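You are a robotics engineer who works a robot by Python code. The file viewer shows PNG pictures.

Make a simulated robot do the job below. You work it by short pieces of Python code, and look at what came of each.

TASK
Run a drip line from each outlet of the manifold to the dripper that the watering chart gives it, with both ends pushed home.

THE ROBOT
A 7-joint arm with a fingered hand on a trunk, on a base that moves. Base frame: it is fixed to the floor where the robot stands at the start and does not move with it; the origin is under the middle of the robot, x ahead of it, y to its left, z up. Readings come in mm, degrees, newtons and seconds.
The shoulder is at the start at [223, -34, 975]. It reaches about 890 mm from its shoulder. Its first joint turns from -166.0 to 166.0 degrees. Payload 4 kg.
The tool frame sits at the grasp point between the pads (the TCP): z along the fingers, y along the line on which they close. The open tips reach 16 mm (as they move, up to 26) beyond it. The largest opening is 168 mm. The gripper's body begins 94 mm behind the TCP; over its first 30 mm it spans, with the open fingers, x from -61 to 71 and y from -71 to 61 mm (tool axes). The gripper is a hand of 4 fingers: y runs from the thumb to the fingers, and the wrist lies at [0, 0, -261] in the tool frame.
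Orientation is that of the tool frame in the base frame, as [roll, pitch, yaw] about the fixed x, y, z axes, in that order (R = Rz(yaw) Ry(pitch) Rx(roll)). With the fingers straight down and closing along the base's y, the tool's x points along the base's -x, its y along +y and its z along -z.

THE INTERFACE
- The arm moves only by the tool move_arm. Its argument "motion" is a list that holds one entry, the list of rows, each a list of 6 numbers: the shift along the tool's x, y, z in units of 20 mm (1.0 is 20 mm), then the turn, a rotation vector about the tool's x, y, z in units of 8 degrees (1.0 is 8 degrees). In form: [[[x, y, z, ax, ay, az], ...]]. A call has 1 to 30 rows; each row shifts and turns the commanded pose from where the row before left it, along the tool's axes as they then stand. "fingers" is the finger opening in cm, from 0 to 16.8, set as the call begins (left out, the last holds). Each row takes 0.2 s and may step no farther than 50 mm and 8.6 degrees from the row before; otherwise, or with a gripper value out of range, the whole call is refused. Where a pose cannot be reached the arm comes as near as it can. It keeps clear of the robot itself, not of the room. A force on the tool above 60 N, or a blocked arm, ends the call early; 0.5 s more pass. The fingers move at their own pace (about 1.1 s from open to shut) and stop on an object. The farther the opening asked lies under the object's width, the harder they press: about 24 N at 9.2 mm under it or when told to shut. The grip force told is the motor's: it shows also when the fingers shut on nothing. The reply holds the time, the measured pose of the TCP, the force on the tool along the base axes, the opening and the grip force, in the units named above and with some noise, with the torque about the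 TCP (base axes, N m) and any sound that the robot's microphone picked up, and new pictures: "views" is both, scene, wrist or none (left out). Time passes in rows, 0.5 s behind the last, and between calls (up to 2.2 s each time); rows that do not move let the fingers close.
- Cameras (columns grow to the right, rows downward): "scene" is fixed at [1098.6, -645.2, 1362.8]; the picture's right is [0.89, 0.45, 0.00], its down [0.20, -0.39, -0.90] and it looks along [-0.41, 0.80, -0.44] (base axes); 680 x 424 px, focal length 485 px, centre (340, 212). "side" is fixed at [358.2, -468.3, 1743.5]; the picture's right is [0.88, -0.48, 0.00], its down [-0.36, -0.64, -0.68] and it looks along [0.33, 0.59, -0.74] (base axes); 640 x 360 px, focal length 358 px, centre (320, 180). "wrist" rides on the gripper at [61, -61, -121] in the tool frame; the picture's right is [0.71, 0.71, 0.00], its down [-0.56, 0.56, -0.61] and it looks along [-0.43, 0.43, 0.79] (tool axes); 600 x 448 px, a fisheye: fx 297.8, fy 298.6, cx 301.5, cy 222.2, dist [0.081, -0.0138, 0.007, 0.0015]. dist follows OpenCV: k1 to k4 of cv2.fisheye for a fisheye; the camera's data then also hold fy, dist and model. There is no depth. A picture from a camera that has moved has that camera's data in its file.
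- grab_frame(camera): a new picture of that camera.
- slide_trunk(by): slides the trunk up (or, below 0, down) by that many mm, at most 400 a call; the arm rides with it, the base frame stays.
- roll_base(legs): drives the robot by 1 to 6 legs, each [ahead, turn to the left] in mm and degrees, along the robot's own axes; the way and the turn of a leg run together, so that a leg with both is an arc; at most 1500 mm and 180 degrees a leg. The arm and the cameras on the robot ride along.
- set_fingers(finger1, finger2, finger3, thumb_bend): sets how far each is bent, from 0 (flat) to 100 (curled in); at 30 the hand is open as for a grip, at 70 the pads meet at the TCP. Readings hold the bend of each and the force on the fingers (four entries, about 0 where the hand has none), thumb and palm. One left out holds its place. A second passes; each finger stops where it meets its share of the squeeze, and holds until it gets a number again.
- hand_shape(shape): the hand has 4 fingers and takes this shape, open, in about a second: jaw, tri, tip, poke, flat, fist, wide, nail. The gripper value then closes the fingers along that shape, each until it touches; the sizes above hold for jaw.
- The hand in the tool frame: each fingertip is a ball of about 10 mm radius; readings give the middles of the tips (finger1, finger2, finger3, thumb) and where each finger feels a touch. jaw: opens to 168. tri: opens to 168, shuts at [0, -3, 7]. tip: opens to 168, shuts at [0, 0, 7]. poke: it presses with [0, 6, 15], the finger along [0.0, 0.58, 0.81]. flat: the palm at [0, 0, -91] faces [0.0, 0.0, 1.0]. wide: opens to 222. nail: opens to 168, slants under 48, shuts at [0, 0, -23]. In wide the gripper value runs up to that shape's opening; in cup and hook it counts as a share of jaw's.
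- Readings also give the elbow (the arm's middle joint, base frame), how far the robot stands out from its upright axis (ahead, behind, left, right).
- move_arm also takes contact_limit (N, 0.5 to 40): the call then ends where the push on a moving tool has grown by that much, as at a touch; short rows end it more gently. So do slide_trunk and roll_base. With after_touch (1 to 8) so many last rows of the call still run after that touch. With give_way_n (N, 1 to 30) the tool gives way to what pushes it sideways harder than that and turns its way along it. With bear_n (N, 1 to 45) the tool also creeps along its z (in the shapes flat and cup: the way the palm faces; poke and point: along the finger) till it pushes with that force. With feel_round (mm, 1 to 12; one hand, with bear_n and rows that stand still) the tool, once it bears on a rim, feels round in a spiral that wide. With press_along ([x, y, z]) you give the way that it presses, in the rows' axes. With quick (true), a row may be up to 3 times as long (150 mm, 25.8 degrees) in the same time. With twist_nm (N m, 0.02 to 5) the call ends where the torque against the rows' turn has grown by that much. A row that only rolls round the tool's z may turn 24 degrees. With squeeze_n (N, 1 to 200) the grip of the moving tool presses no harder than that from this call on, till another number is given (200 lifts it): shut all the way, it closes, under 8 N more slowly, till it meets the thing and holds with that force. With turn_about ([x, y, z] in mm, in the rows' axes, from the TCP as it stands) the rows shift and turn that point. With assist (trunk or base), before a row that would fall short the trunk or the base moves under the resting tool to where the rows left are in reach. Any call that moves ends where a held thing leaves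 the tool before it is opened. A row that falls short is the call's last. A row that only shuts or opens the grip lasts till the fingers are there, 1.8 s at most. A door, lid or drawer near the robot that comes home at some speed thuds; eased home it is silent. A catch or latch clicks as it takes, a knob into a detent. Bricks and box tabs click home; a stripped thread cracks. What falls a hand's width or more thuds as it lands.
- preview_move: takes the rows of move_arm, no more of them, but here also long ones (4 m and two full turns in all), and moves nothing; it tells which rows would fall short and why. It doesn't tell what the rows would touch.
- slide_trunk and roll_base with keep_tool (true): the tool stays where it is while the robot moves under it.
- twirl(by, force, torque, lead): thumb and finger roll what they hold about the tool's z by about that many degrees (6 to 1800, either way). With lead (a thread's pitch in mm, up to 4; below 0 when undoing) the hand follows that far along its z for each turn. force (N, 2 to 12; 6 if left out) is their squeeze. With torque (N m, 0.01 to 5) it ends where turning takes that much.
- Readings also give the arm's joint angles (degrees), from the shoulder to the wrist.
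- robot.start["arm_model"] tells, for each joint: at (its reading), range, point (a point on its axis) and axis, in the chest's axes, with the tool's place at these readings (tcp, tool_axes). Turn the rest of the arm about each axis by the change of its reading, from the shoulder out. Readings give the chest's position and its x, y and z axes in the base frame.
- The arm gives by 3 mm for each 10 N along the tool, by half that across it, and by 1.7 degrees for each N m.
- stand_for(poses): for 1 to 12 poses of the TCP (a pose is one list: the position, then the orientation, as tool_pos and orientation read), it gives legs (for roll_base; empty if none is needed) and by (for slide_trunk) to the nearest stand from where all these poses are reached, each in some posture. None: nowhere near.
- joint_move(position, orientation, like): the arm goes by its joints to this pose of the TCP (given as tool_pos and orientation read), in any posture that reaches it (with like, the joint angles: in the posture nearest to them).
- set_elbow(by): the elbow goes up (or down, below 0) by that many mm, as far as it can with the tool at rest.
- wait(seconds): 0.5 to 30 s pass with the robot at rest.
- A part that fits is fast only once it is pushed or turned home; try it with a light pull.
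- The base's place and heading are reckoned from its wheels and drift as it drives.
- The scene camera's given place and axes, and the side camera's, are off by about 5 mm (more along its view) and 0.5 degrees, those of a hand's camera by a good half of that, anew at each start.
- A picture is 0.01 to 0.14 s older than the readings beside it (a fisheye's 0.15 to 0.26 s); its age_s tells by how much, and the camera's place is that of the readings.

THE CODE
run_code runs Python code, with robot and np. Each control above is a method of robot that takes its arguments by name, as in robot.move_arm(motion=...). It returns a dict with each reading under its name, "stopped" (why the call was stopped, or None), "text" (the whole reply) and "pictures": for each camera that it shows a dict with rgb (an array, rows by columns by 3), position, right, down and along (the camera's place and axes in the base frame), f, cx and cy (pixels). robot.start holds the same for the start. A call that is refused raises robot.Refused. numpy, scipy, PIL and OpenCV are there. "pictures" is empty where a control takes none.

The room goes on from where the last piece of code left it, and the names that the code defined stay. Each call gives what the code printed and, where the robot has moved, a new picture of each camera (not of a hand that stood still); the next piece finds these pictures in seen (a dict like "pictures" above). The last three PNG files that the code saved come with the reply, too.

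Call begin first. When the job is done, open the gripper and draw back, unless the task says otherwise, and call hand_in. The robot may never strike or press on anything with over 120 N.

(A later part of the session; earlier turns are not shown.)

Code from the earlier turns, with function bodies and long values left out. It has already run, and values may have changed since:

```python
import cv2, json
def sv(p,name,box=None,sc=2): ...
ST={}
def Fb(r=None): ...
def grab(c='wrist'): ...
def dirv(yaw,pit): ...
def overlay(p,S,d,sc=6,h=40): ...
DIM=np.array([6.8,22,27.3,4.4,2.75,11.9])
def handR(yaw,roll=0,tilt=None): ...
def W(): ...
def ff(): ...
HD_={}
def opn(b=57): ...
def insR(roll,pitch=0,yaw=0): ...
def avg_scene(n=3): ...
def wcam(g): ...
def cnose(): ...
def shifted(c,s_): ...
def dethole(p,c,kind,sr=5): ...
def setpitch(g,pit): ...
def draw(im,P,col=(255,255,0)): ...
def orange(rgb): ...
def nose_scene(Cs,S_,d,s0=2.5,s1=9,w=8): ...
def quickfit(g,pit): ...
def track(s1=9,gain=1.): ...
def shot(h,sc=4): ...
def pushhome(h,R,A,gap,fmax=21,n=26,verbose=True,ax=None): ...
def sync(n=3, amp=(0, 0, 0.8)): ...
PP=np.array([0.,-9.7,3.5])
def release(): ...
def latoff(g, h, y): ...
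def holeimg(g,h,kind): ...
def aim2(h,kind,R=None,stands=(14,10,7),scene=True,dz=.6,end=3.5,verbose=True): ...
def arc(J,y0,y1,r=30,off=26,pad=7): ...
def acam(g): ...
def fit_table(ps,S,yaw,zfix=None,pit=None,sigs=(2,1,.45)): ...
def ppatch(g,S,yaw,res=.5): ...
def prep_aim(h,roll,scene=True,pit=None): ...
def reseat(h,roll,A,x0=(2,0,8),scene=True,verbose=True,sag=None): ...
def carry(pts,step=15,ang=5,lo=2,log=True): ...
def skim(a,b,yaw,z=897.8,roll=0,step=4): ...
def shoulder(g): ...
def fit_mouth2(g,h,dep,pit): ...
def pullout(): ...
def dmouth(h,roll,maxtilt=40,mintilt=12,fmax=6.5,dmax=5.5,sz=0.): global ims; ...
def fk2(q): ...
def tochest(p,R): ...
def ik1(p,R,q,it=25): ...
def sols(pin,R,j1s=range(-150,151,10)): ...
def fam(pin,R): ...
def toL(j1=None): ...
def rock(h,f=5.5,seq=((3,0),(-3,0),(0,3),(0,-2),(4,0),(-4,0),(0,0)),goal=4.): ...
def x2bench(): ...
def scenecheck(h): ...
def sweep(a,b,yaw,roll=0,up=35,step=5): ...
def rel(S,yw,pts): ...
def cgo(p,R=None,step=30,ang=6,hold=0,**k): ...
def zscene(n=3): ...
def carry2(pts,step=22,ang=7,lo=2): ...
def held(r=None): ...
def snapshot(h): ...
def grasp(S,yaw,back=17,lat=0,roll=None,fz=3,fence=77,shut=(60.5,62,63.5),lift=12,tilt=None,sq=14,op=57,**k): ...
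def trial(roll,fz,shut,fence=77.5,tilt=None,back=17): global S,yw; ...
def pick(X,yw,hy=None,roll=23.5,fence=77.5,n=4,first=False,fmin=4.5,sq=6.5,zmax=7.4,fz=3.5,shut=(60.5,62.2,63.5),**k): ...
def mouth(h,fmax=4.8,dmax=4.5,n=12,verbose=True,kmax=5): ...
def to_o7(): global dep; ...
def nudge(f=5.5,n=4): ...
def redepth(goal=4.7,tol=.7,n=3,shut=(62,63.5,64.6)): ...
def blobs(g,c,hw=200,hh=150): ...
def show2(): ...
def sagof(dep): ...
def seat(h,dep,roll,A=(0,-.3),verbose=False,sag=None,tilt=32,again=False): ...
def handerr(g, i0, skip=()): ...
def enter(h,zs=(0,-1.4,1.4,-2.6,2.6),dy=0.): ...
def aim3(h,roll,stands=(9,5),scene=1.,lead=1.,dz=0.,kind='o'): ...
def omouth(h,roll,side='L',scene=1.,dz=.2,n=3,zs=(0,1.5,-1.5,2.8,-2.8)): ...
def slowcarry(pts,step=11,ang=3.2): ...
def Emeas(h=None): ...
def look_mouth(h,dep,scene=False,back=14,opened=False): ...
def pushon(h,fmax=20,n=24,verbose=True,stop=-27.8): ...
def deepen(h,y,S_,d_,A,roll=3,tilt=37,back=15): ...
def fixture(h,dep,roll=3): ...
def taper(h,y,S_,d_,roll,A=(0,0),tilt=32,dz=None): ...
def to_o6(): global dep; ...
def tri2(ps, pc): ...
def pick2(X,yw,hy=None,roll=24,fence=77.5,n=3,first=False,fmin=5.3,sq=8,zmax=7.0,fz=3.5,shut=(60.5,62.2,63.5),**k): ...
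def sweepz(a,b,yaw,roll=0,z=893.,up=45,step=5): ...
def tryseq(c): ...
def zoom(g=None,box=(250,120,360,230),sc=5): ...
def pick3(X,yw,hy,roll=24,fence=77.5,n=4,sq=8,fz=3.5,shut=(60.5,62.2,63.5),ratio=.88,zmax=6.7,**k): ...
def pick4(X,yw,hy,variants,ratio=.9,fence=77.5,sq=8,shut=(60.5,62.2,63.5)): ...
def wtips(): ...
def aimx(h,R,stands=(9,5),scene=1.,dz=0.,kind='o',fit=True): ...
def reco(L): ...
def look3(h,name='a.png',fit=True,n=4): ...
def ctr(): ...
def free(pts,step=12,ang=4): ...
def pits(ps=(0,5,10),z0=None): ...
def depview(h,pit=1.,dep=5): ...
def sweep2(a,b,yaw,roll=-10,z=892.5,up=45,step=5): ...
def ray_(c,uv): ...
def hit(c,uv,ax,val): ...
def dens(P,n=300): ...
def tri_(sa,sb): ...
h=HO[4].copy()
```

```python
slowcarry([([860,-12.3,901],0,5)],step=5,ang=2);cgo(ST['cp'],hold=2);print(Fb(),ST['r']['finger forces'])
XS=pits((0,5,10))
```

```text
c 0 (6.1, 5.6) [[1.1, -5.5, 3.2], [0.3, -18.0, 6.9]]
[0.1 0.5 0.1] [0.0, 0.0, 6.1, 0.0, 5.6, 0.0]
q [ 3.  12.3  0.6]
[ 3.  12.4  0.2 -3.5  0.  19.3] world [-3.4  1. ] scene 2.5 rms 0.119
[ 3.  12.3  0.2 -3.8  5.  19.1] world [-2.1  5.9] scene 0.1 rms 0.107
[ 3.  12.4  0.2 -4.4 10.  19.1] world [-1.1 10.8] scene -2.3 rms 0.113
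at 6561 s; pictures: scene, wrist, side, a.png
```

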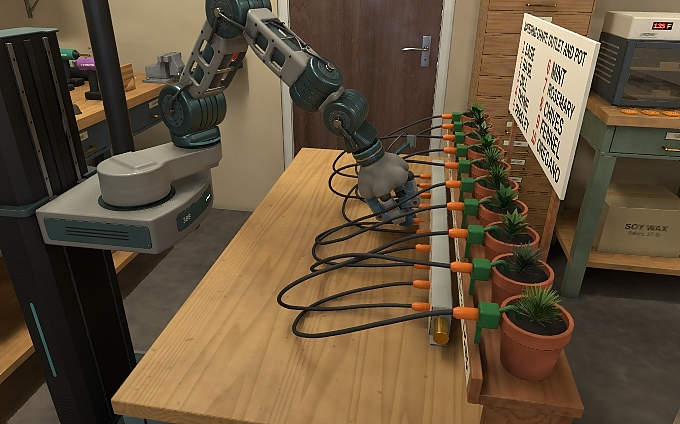

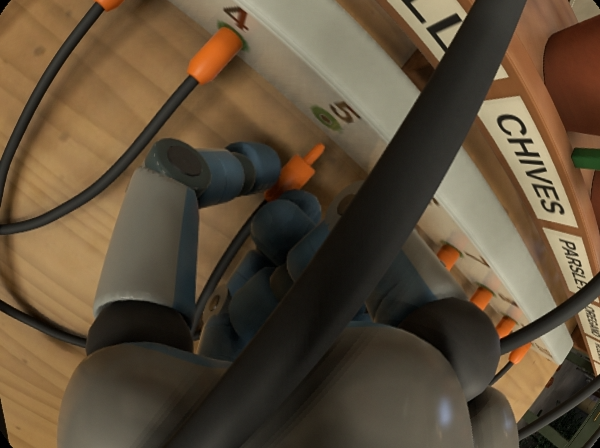

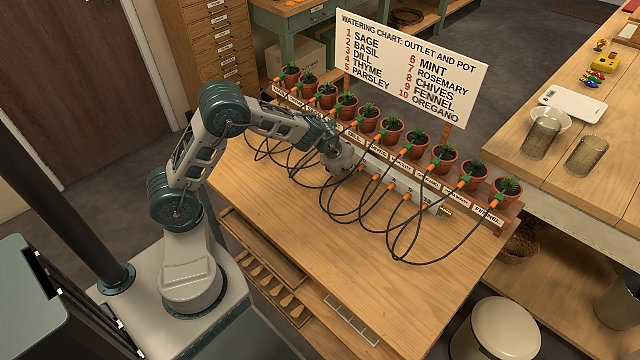

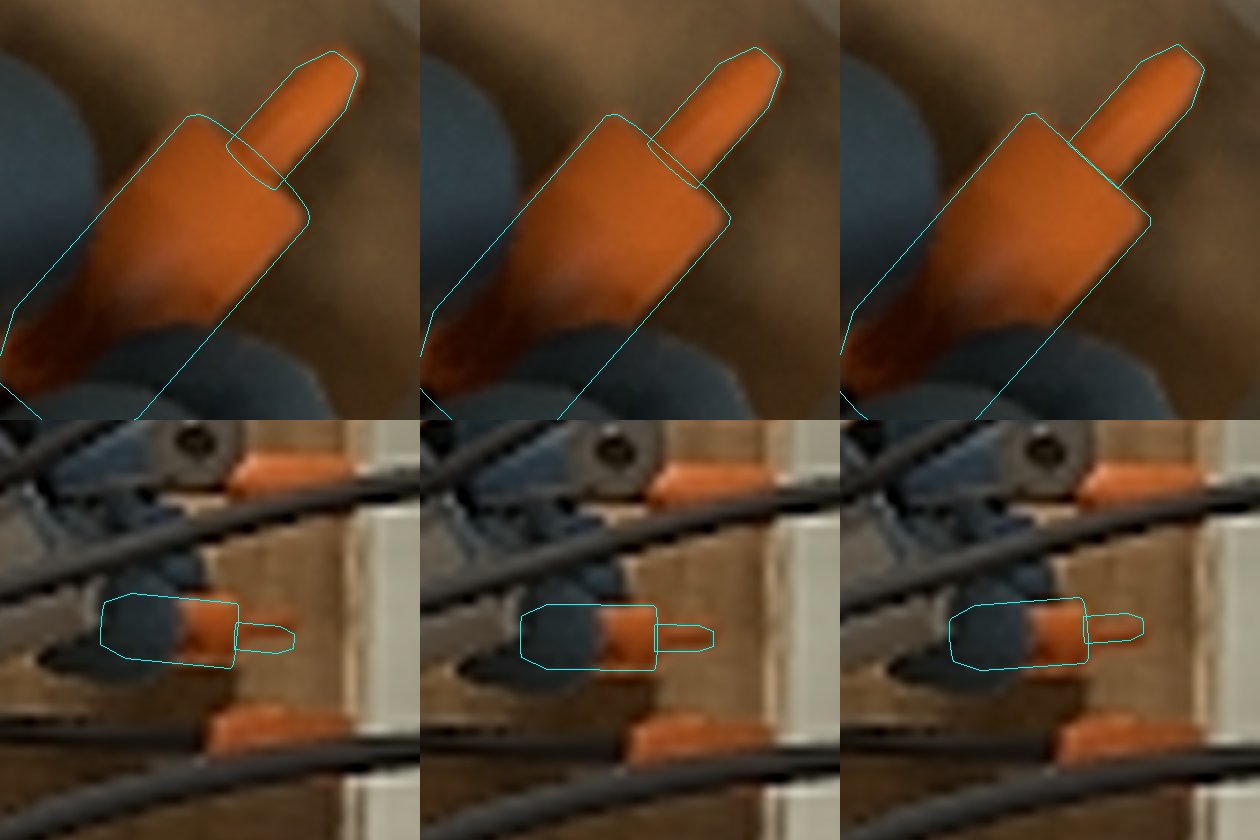

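```python
HD_['x']=XS[1].copy();ST['E']=np.array([1.2,-2.,0.]);R=insR(6,pitch=1.2,yaw=0);print('tilt',np.degrees(np.arcsin((R@[0,0,1])[0])))
aimx(h,R,stands=(9,6,4.5),scene=.6);sv(np.hstack(ST['ims'][-4:]),'a.png',None,1.3)
```

```text
tilt 25.08822833125859
   aim 9 m 0.85 hole-nose [10.  -0.6] read [ 0.2 -0.1  2.1] E [ 0.2 -1.3  2.6] scene -1.0 x [ 3.  12.5  0.2 -4.3  3.8 19.3] (6.0, 5.6)
   aim 6 m 0.84 hole-nose [ 6.2 -1. ] read [-0.4 -0.4  1.6] E [-0.4 -0.7  2.1] scene -0.5 x [ 3.  12.3  0.2 -3.9  3.2 19.3] (5.9, 5.7)
   aim 4.5 m 0.78 hole-nose [4.1 0.5] read [-0.5 -0.5  1.5] E [-0.5 -1.   2. ] scene 0.2 x [ 3.  12.4  0.2 -4.1  3.5 19.3] (6.0, 5.5)
at 6564 s; pictures: scene, wrist, side, a.png
```

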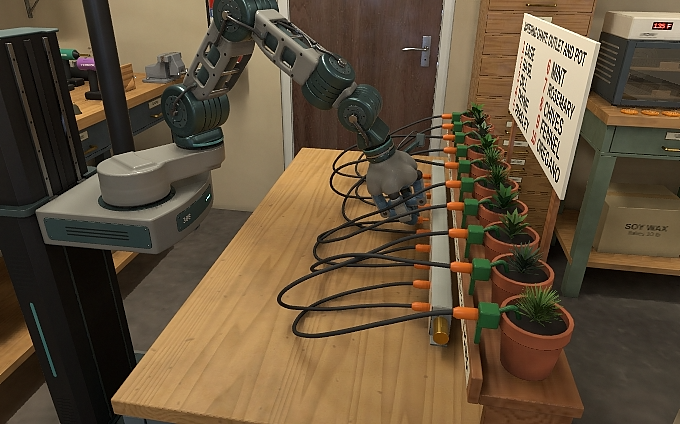

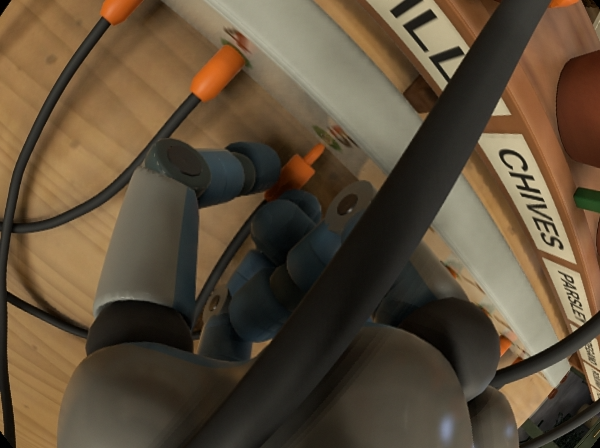

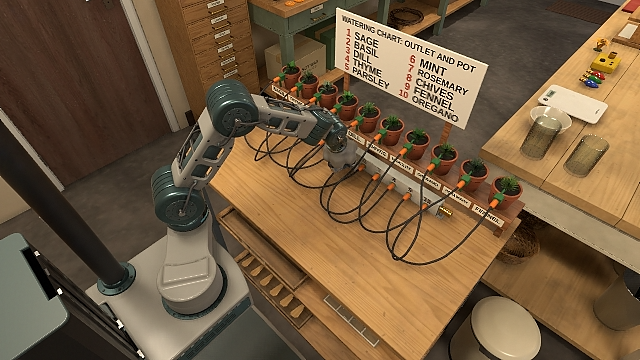

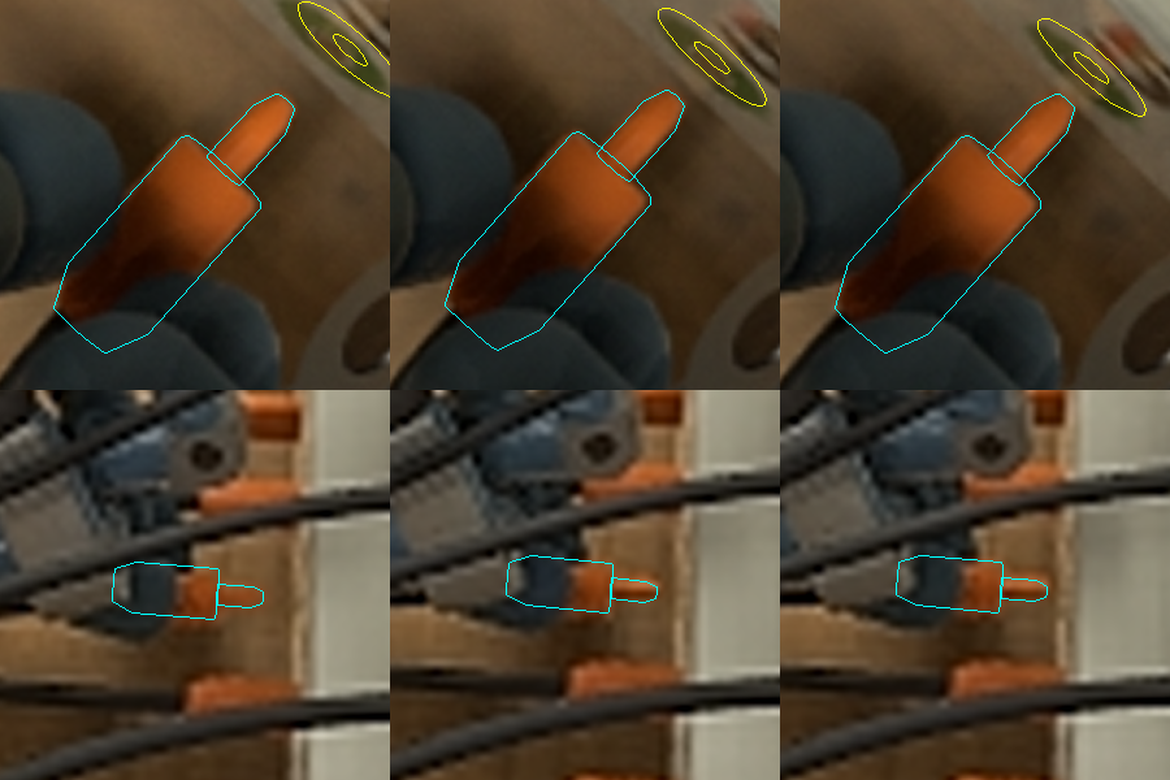

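```python
ok=enter(h,zs=(0.2,1.5,-1.3));print(ok,cnose()-h,Fb(),ST['r']['finger forces'])
ST['ims'].append(snapshot(h));sv(np.hstack([cv2.resize(ST['ims'][-1],(275,550)),zoom()]),'a.png',None,1.3)
```

```text
probe z 0.2 dep 1.6 slip 0.1 [-1.2 -0.6 -0.2] [-2.6 -0.2 -0. ] (7.7, 6.5)
True [2.8 0.  0.2] [-2.9 -0.1  0.2] [0.1, 0.0, 7.7, 0.0, 6.5, 0.1]
at 6566 s; pictures: scene, wrist, side, a.png
```

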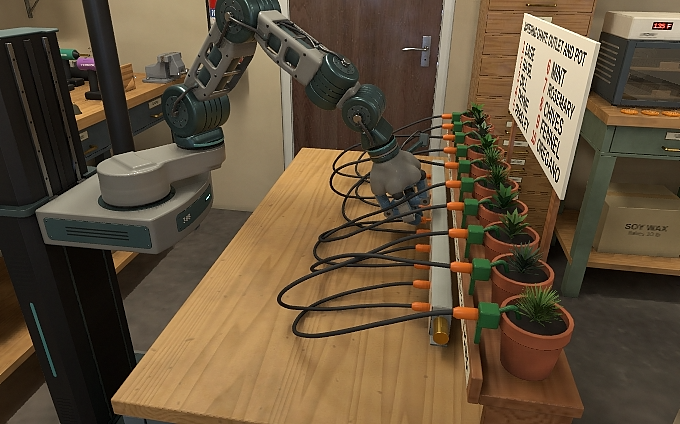

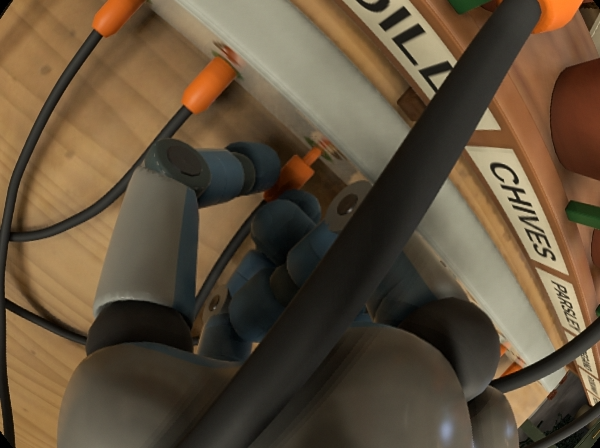

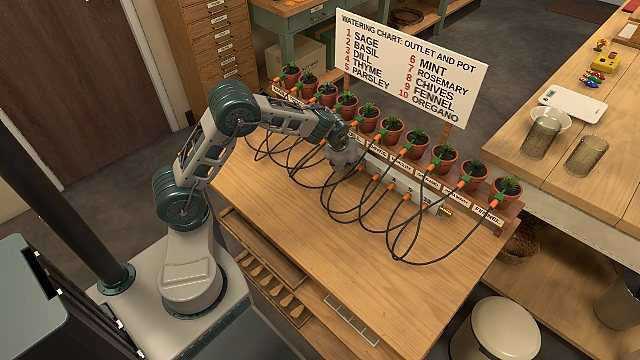

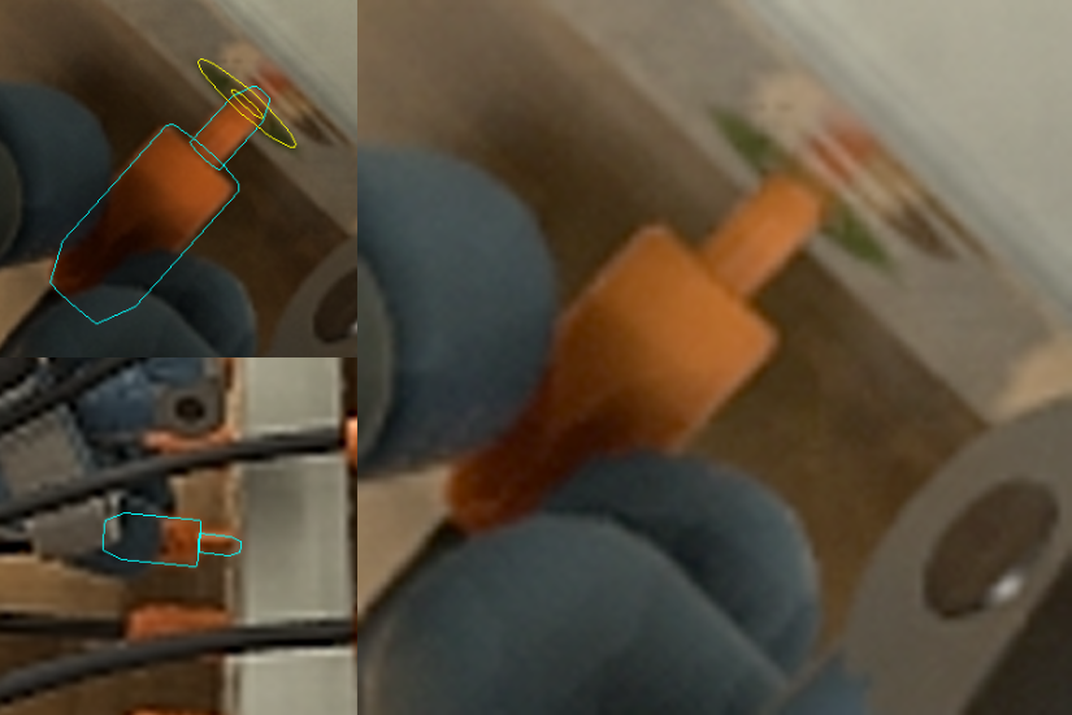

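```python
dep=mouth(h,fmax=5.2,dmax=5.5,kmax=6);print(dep,ST['r']['finger forces']);yy=depview(h,1.,max(dep,2))
```

```text
mouth 2.7/3.6/-0.6/-0.1(+0.0) 2.6/4.2/-0.9/-0.7(+0.8) 3.1/5.0/-1.3/+0.3(-0.6) 3.7/4.6/-0.9/-0.9(+1.5) 2.4/4.5/-0.1/+1.2(-1.2) 4.3/4.1/+0.2/-0.8(+2.0) 4.3/5.0/+0.9/-0.5(+0.0) | lat [-0.9  0.2] slip -0.2 F [-5.   0.9 -0.5] (7.0, 6.6)
4.310200110172355 [0.0, 0.0, 7.0, 0.0, 6.6, 0.0]
[ 4.9 -0.7  1.  -0.5 -0.4] [-5.   0.9 -0.5] (7.0, 6.6) [[2.4, -4.6, 5.8], [0.6, -17.6, 7.2]] ctr [-25.9   0.2   0.5]
at 6571 s; pictures: scene, wrist, side, a.png
```

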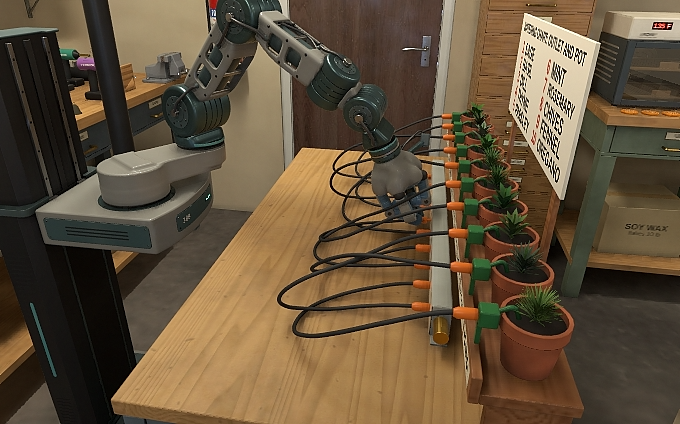

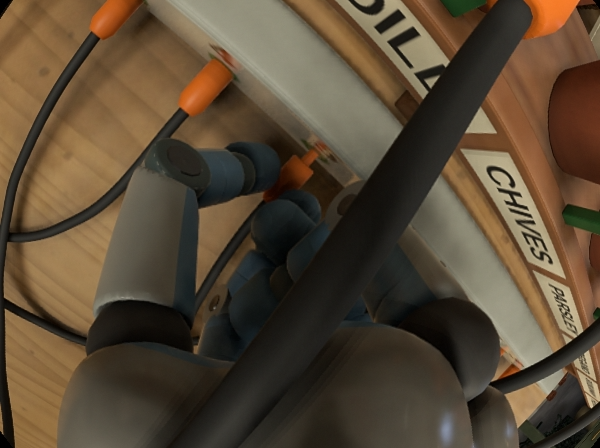

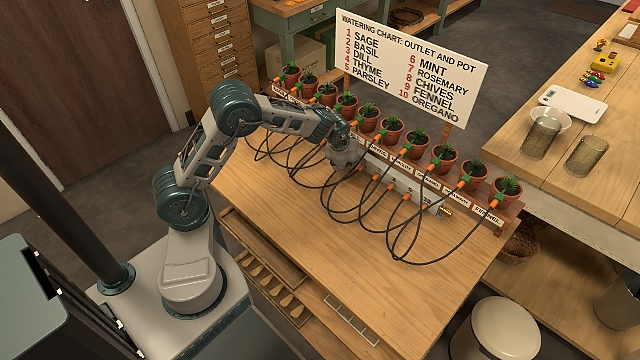

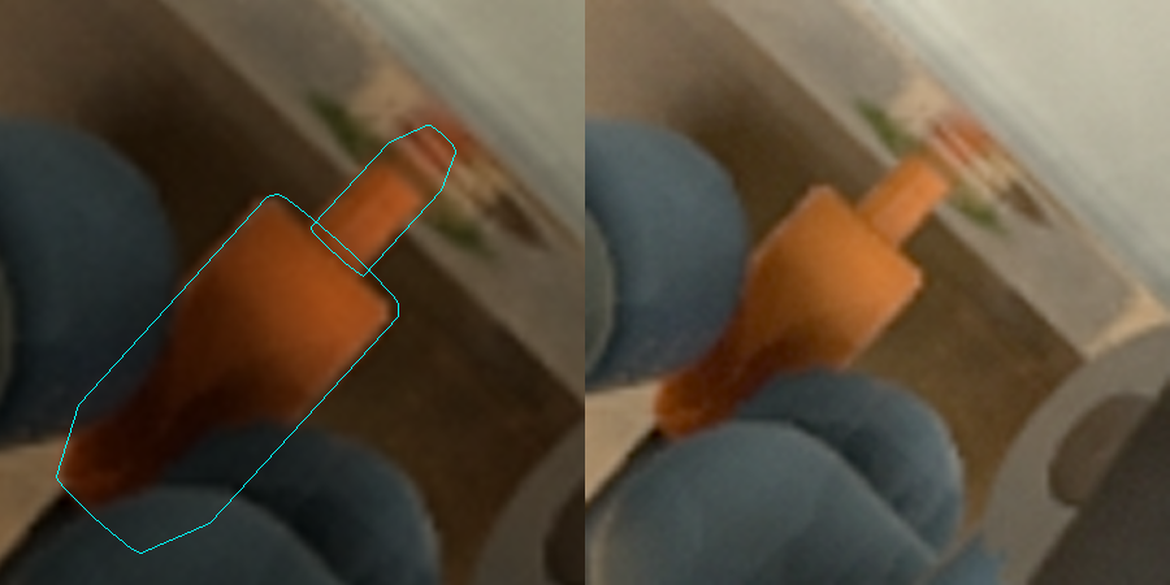

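```python
c=ST['cp']+[0,.2,-.3];ims_=[]
for i,(wy_,wz_) in enumerate([(0,-.5),(.5,.4),(0,-.7),(-.5,.5),(0,-.6),(.3,.3)]):
    F=Fb();c[0]+=.8 if F[0]>-4.8 else (.4 if F[0]>-6.2 else 0);r=cgo(c+[0,wy_,wz_],step=3,hold=2);F=Fb();print(round(cnose()[0]-h[0]+F[0]*.4,1),F,ff(),'ctr',ctr()-h,ST['r']['touch'][2:])
    if min(ff())<3.5 or r['stopped']: break
yy=depview(h,1.,5)
```

```text
4.6 [-4.8 -0.1  0.7] (7.1, 6.5) ctr [-25.8   0.2   0.3] [[2.9, -4.9, 5.4], [-0.1, -17.9, 7.1]]
5.0 [-4.7 -0.1  0.4] (7.1, 6.6) ctr [-25.8   0.2   0.2] [[3.0, -4.9, 4.9], [0.0, -17.7, 6.7]]
5.3 [-5.9 -0.4  1.3] (7.6, 6.6) ctr [-25.8  -0.5  -1.3] [[2.9, -5.0, 5.0], [0.4, -18.2, 6.3]]
5.8 [-5.8  0.6  0.4] (6.6, 6.8) ctr [-25.1   0.6  -0.5] [[1.7, -6.6, 4.1], [0.2, -17.7, 6.9]]
6.3 [-5.5  0.3  0.8] (7.0, 6.5) ctr [-25.1   0.6  -0.6] [[3.3, -5.4, 3.4], [0.4, -18.3, 8.2]]
6.3 [-6.4 -0.2  0.3] (7.6, 6.7) ctr [-24.9   0.8  -0.1] [[3.6, -6.5, 3.6], [-0.1, -18.1, 6.6]]
[ 6.1 -0.5  1.  -2.2 -1.1] [-6.4 -0.2  0.3] (7.6, 6.7) [[3.6, -6.5, 3.6], [-0.1, -18.1, 6.6]] ctr [-24.9   0.8  -0.1]
at 6575 s; pictures: scene, wrist, side, a.png
```

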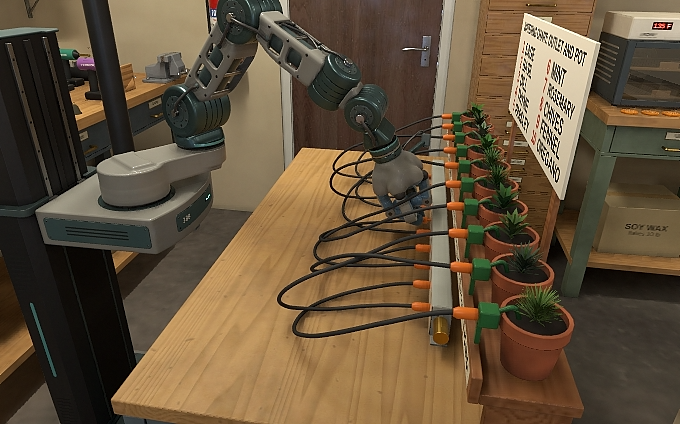

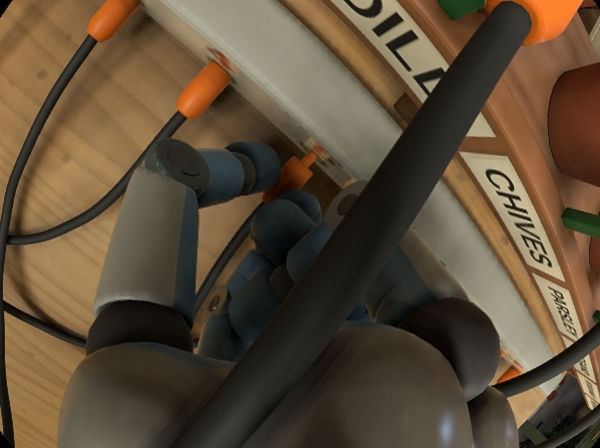

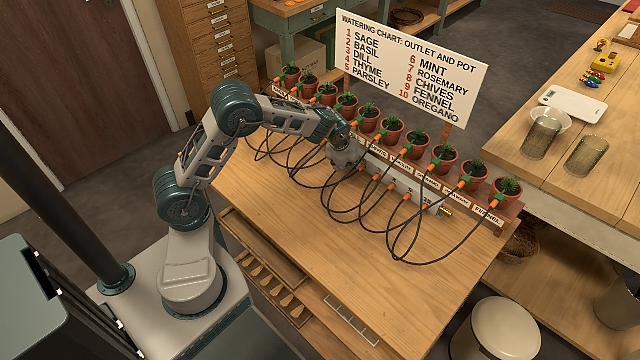

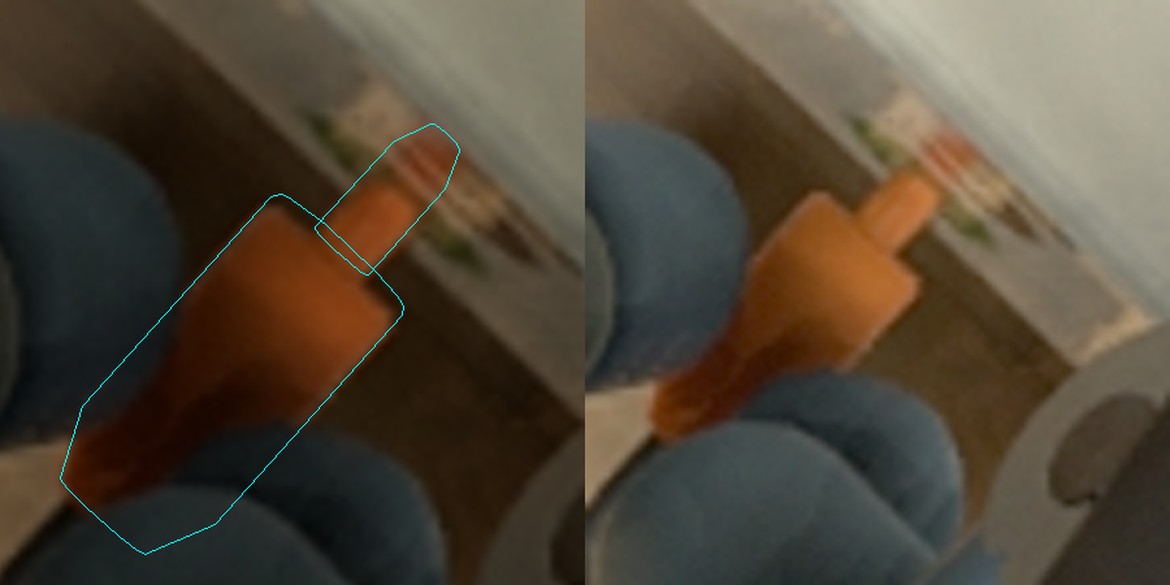

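```python
y,S_,d_=look_mouth(h,5.3,back=9);sv(np.hstack([ST['ims'][-1],cv2.resize(zoom(),(450,450))]),'a.png',None,1.3);print(Fb(),ff())
```

```text
in mouth [ 5.2 -1.6  4.1 -1.5 -0.8] E [-1.   0.2  1. ]
[ 0.   0.  -0.5] (0.1, 0.0)
at 6580 s; pictures: scene, wrist, side, a.png
```

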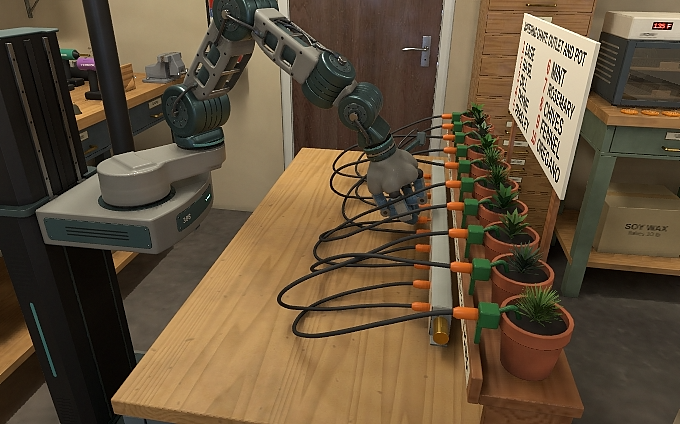

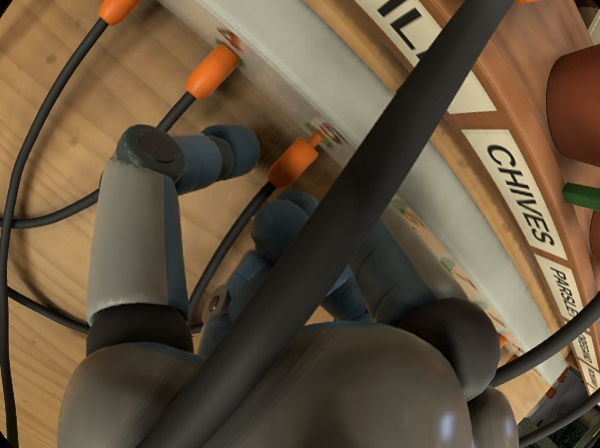

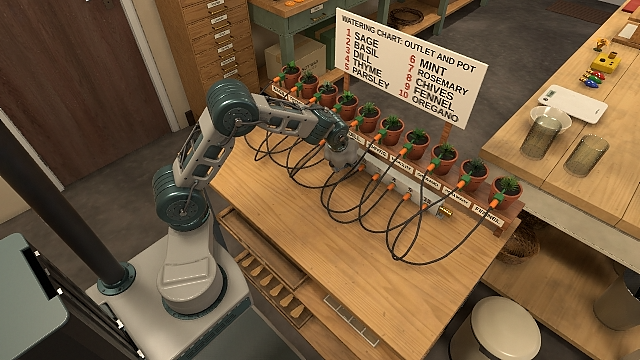

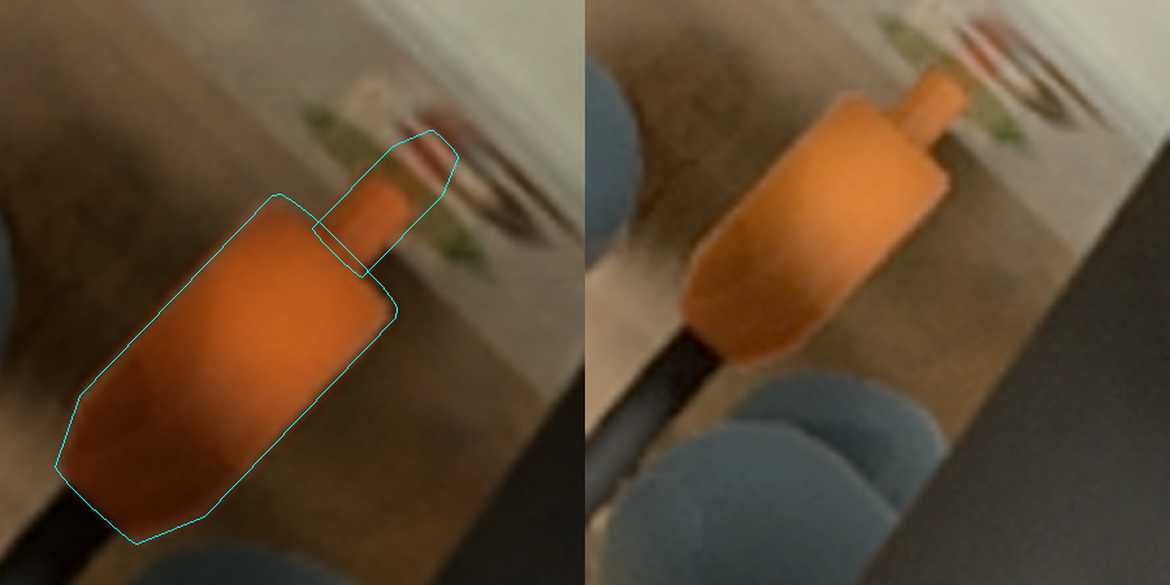

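```python
y=np.array([5.2,-1.3,1.7]);d_=dirv(y[1],y[2]);S_=h+(y[0]-DIM[5])*d_
R=handR(y[1]*.5,7,32.7);G=S_-32*d_+[0,0,-1.]
r=cgo(G-2*d_-R@(PP+[0,-5.5,0]),R,step=4,ang=3,hold=1);print(Fb(),ff())
g=Emeas(h);print('E',ST['E']);m,uv,X=dethole(wcam(g),h,'o');print(m,X-h)
ok=taper(h,y,S_,d_,7,(0,-.3),32,dz=-1.8);print(ok)
sv(zoom(),'a.png',None,1)
```

```text
[0.9 0.  0.3] (0.0, 0.0)
E [-1.1 -0.1  2. ]
0.6 [ 0.   0.2 -1.5]
  gripped dz -1.8 [-4.5 -0.3  0.5] (8.4, 6.4) [  6.   -4.9   7.1   5.3 -14.1   8. ] tz 1.6145371684559267
  level 1.5 [-5.4  1.1 -0.9] (8.4, 6.8) [[5.0, -5.1, 6.9], [5.2, -14.6, 8.4]]
True
at 6591 s; pictures: scene, wrist, side, a.png
```

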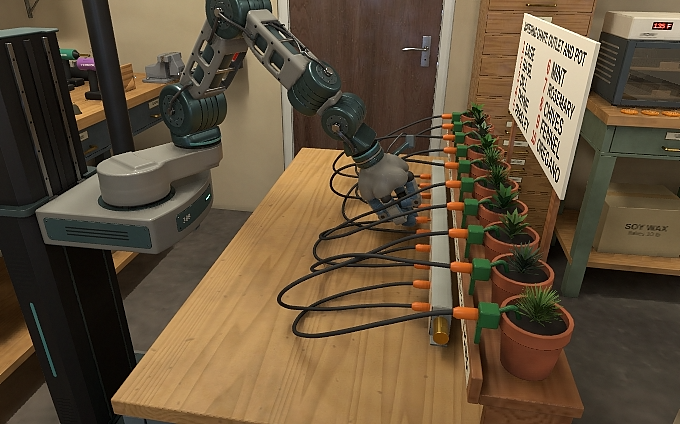

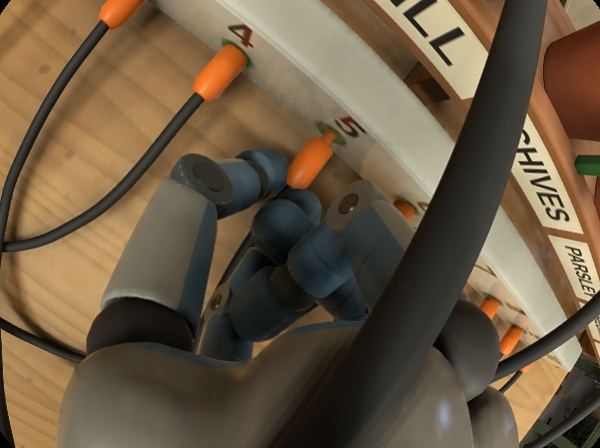

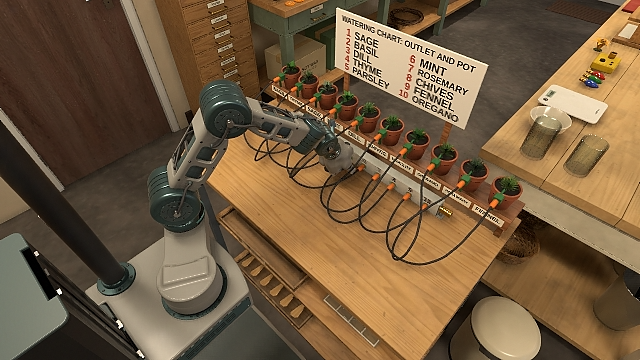

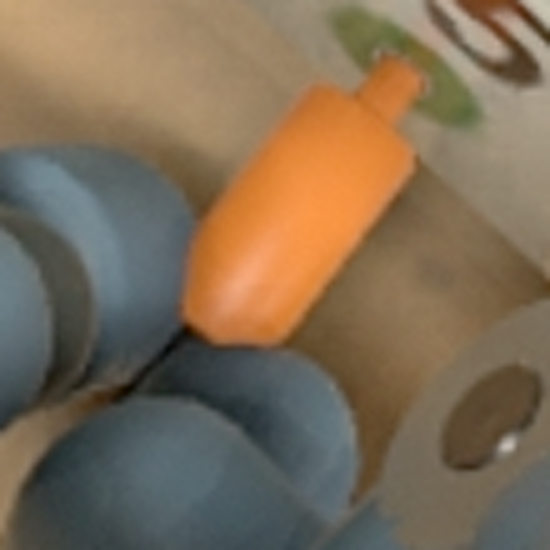

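```python
F=Fb();cgo(ST['cp']+[min(0,F[0]*.3),0,0]);opn(57)
ok=taper(h,y,S_,d_,7,(0,-.3),32,dz=-3.1);print(ok)
sv(zoom(),'a.png',None,1)
```

```text
gripped dz -3.1 [-0.3  0.3 -0.1] (2.4, 3.3) [  4.3  -5.9  -2.3   5.3 -13.9   4.9] tz 3.964315669406114
  level 4.0 [-2.1  1.  -0.2] (4.0, 6.4) [[4.6, -5.6, -4.8], [6.0, -13.2, 3.3]]
True
at 6602 s; pictures: scene, wrist, side, a.png
```

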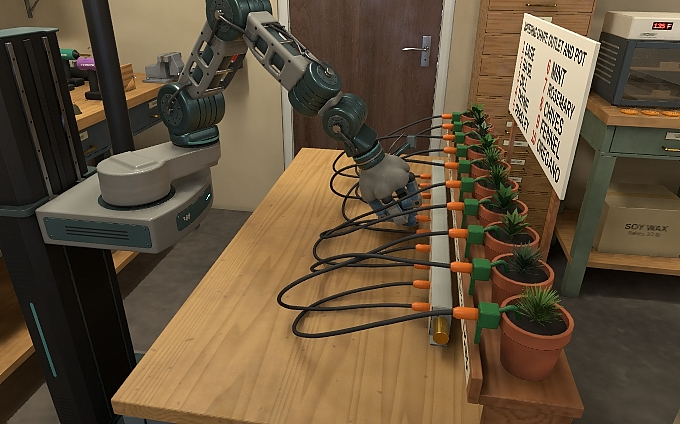

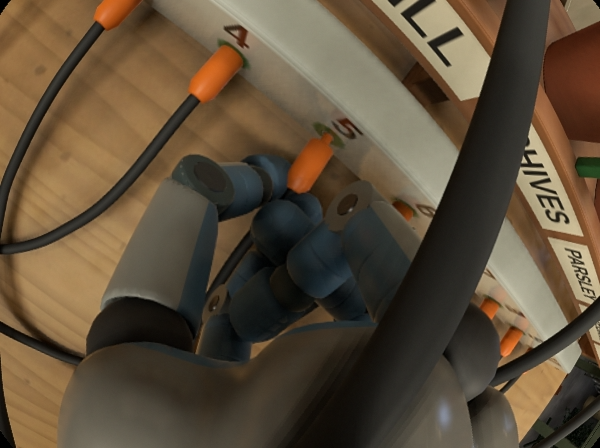

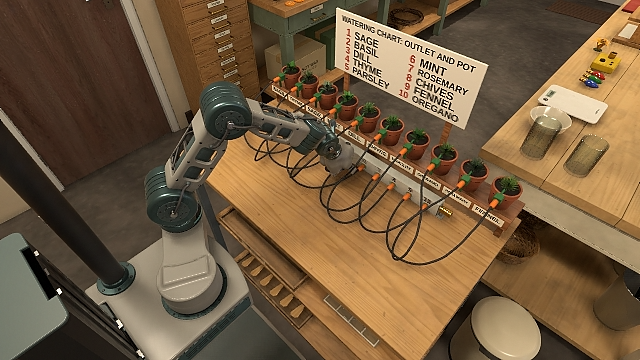

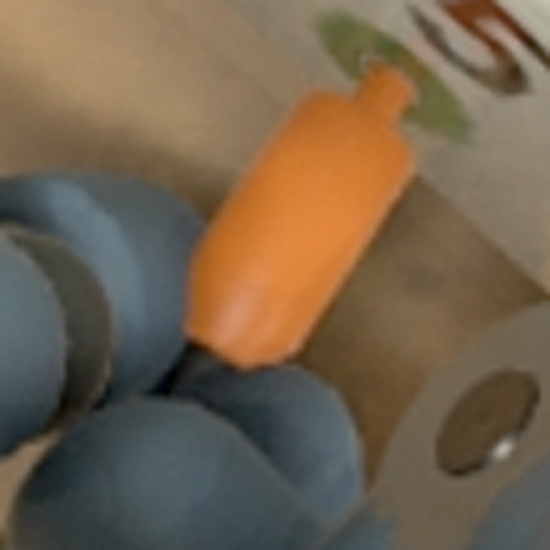

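```python
L=pushon(h,fmax=21,verbose=True);g=grab();sv(np.hstack([overlay(wcam(g),h,dirv(0,0),6,45),cv2.resize(zoom(g),(540,540))]),'a.png',None,1)
```

```text
[-37.8  -0.4  -5.2] F [-7.1  1.4 -0.9] (5.1, 7.3) [ 4.9 -8.9 -1.3] []
   [-34.4  -1.5  -4.7] F [-8.4  0.9 -0.7] (1.7, 4.5) [  5.8 -10.7  -0.2] []
   [-33.   -1.4  -5. ] F [-8.3  0.8 -1.9] (5.9, 8.0) [  4.2 -10.4  -0.8] []
   [-32.3  -1.6  -5.5] F [-10.8   1.1  -1.2] (5.0, 8.0) [  5.3 -11.3  -0.5] []
   [-31.2   0.2  -7.8] F [-11.    1.2   0.1] (6.4, 10.4) [  5.  -11.4  -1.2] []
   [-30.9  -0.1  -7.7] F [-13.5   0.6   0.2] (8.5, 10.1) [  5.6 -10.6  -1. ] []
   [-29.2  -1.   -7.7] F [-14.3   2.   -1.2] (8.6, 13.2) [  4.5 -11.8  -1. ] []
   [-25.6  -1.8  -6. ] F [-15.8   2.3  -0.1] (7.4, 10.6) [  5.2 -11.7  -1.6] []
  travel guard
  end: at [-29.2  -0.7  -7.3] F [-13.6   1.5  -0.2] steps 8 from -37.8 touch [[5.4, -6.3, -2.7], [4.9, -17.0, -0.4]] (7.4, 10.6)
at 6609 s; pictures: scene, wrist, side, a.png
```

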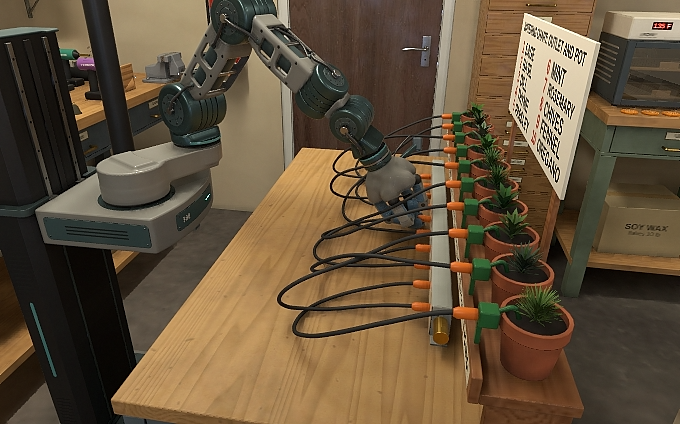

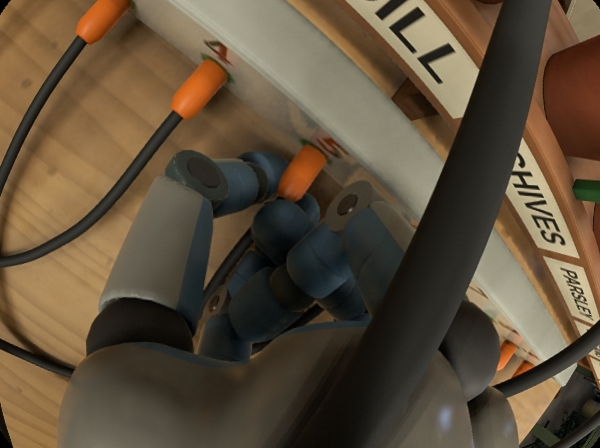

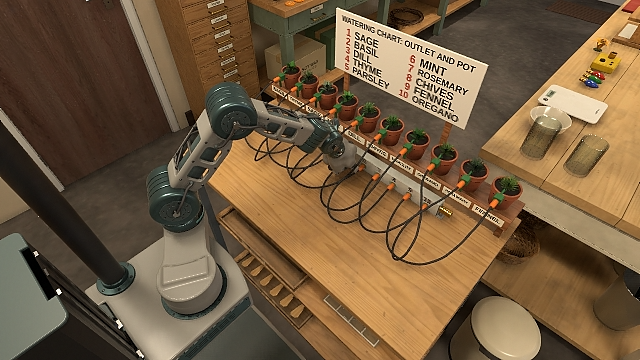

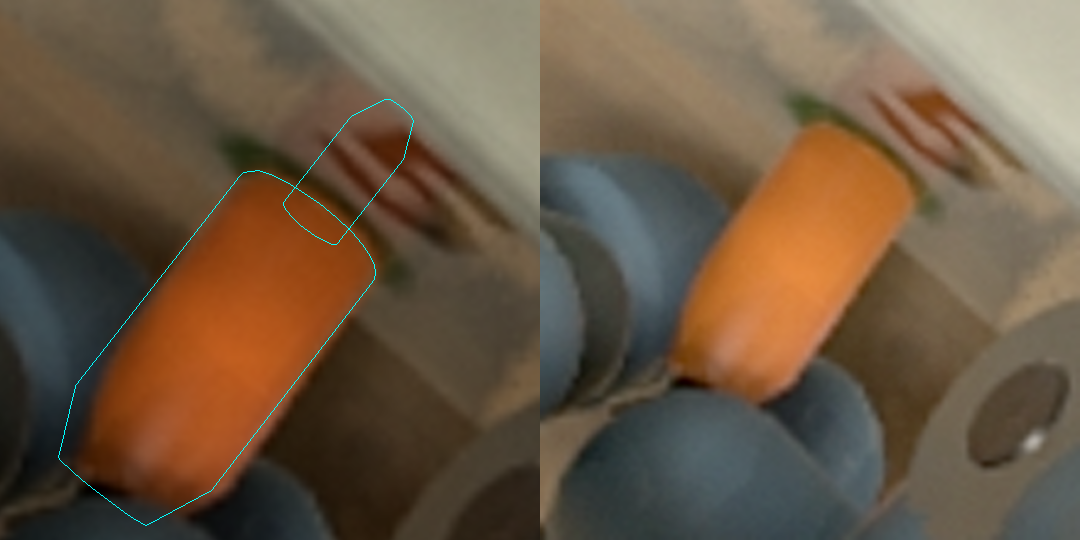

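```python
F=Fb();cgo(ST['cp']+[min(0,F[0]*.4),0,0],hold=1);opn(57);cgo(ST['cp']+ST['cR']@[0,2,0]);cgo(h+[-38,0,0]-ST['cR']@(PP+[0,-4,0]),step=5,hold=1)
g=Emeas(h);print('E',ST['E']);yy,S_,d_,ims=fit_mouth2(g,h,11.3,0.);print(yy);sv(np.hstack([ims[0],cv2.resize(zoom(g),ims[0].shape[:2])]),'b.png',None,1.3)
y=np.array([11.4,0.,0.]);d_=dirv(0,0);S_=h+(y[0]-DIM[5])*d_
ok=taper(h,y,S_,d_,7,(.4,-.3),32,dz=-2.5);print(ok)
sv(zoom(),'a.png',None,1)
```

```text
E [-0.7  0.1  1.1]
[11.  -2.3  0.  -4.9 -0.5]
  loose [-0.2  0.5 -0.5] (1.5, 2.8) [[5.0, -5.0, -0.9], [5.2, -14.4, 6.0]]
  gripped dz -2.5 [-2.5  0.5  0.3] (3.1, 2.7) [  2.8  -4.9  -5.6   6.2 -14.1   4.2] tz 4.9748564609654125
  level 5.3 [-2.8  1.4 -0.2] (2.6, 2.8) [[2.6, -5.1, -8.3], [6.8, -14.7, 4.0]]
True
at 6625 s; pictures: scene, wrist, side, b.png, a.png
```

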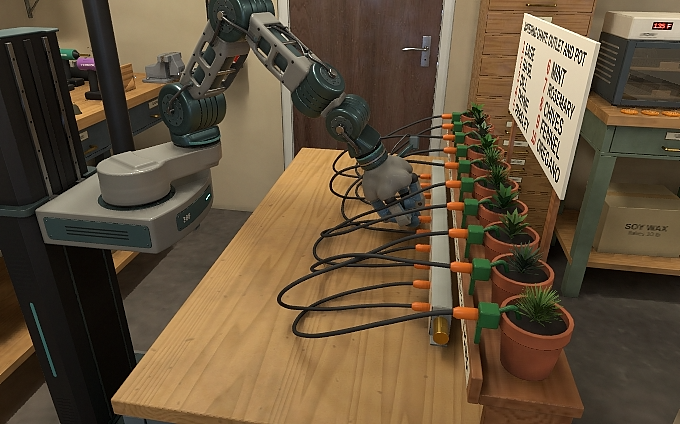

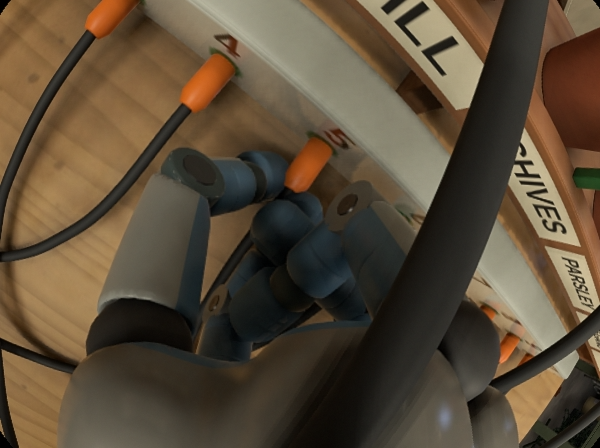

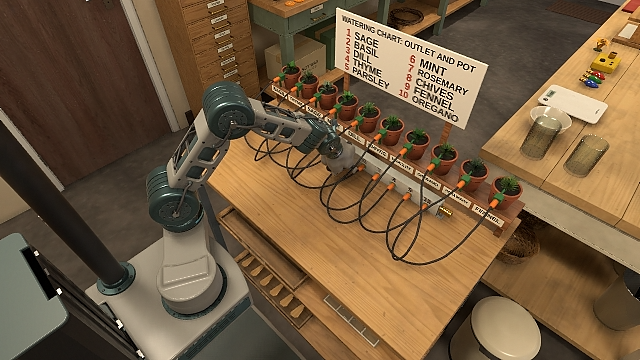

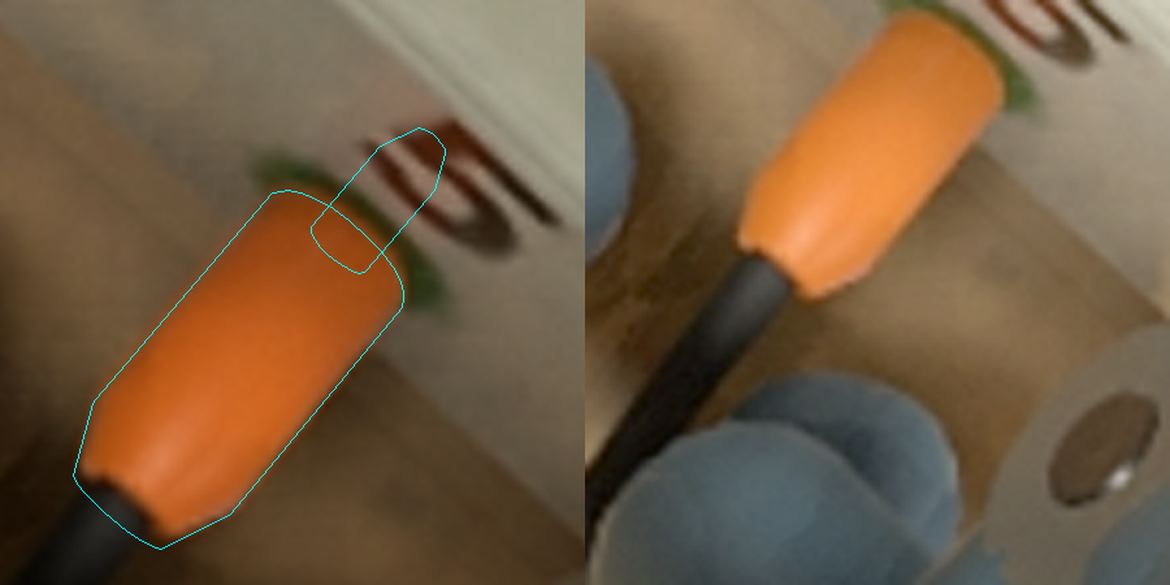

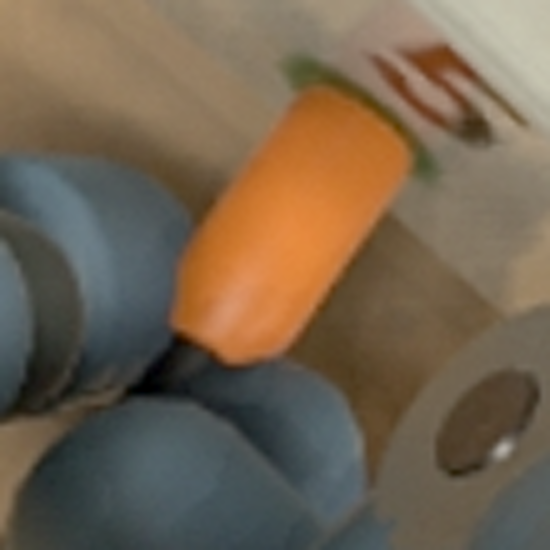

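```python
F=Fb();cgo(ST['cp']+[min(0,F[0]*.3),0,0]);opn(57)
ok=taper(h,y,S_,d_,7,(.8,-.3),32,dz=-1.1);print(ok,ST['r']['bend'])
sv(zoom(),'a.png',None,1)
```

```text
gripped dz -1.1 [-1.8  1.8 -0. ] (5.0, 6.5) [  6.   -5.2  -1.8   5.2 -12.7   4. ] tz 4.150029193169858
  level 4.2 [-3.9  1.8  0.6] (3.7, 4.8) [[6.7, -4.8, -1.2], [5.3, -12.9, 5.2]]
True [100.0, 87.0, 77.0, 68.0]
at 6636 s; pictures: scene, wrist, side, a.png
```

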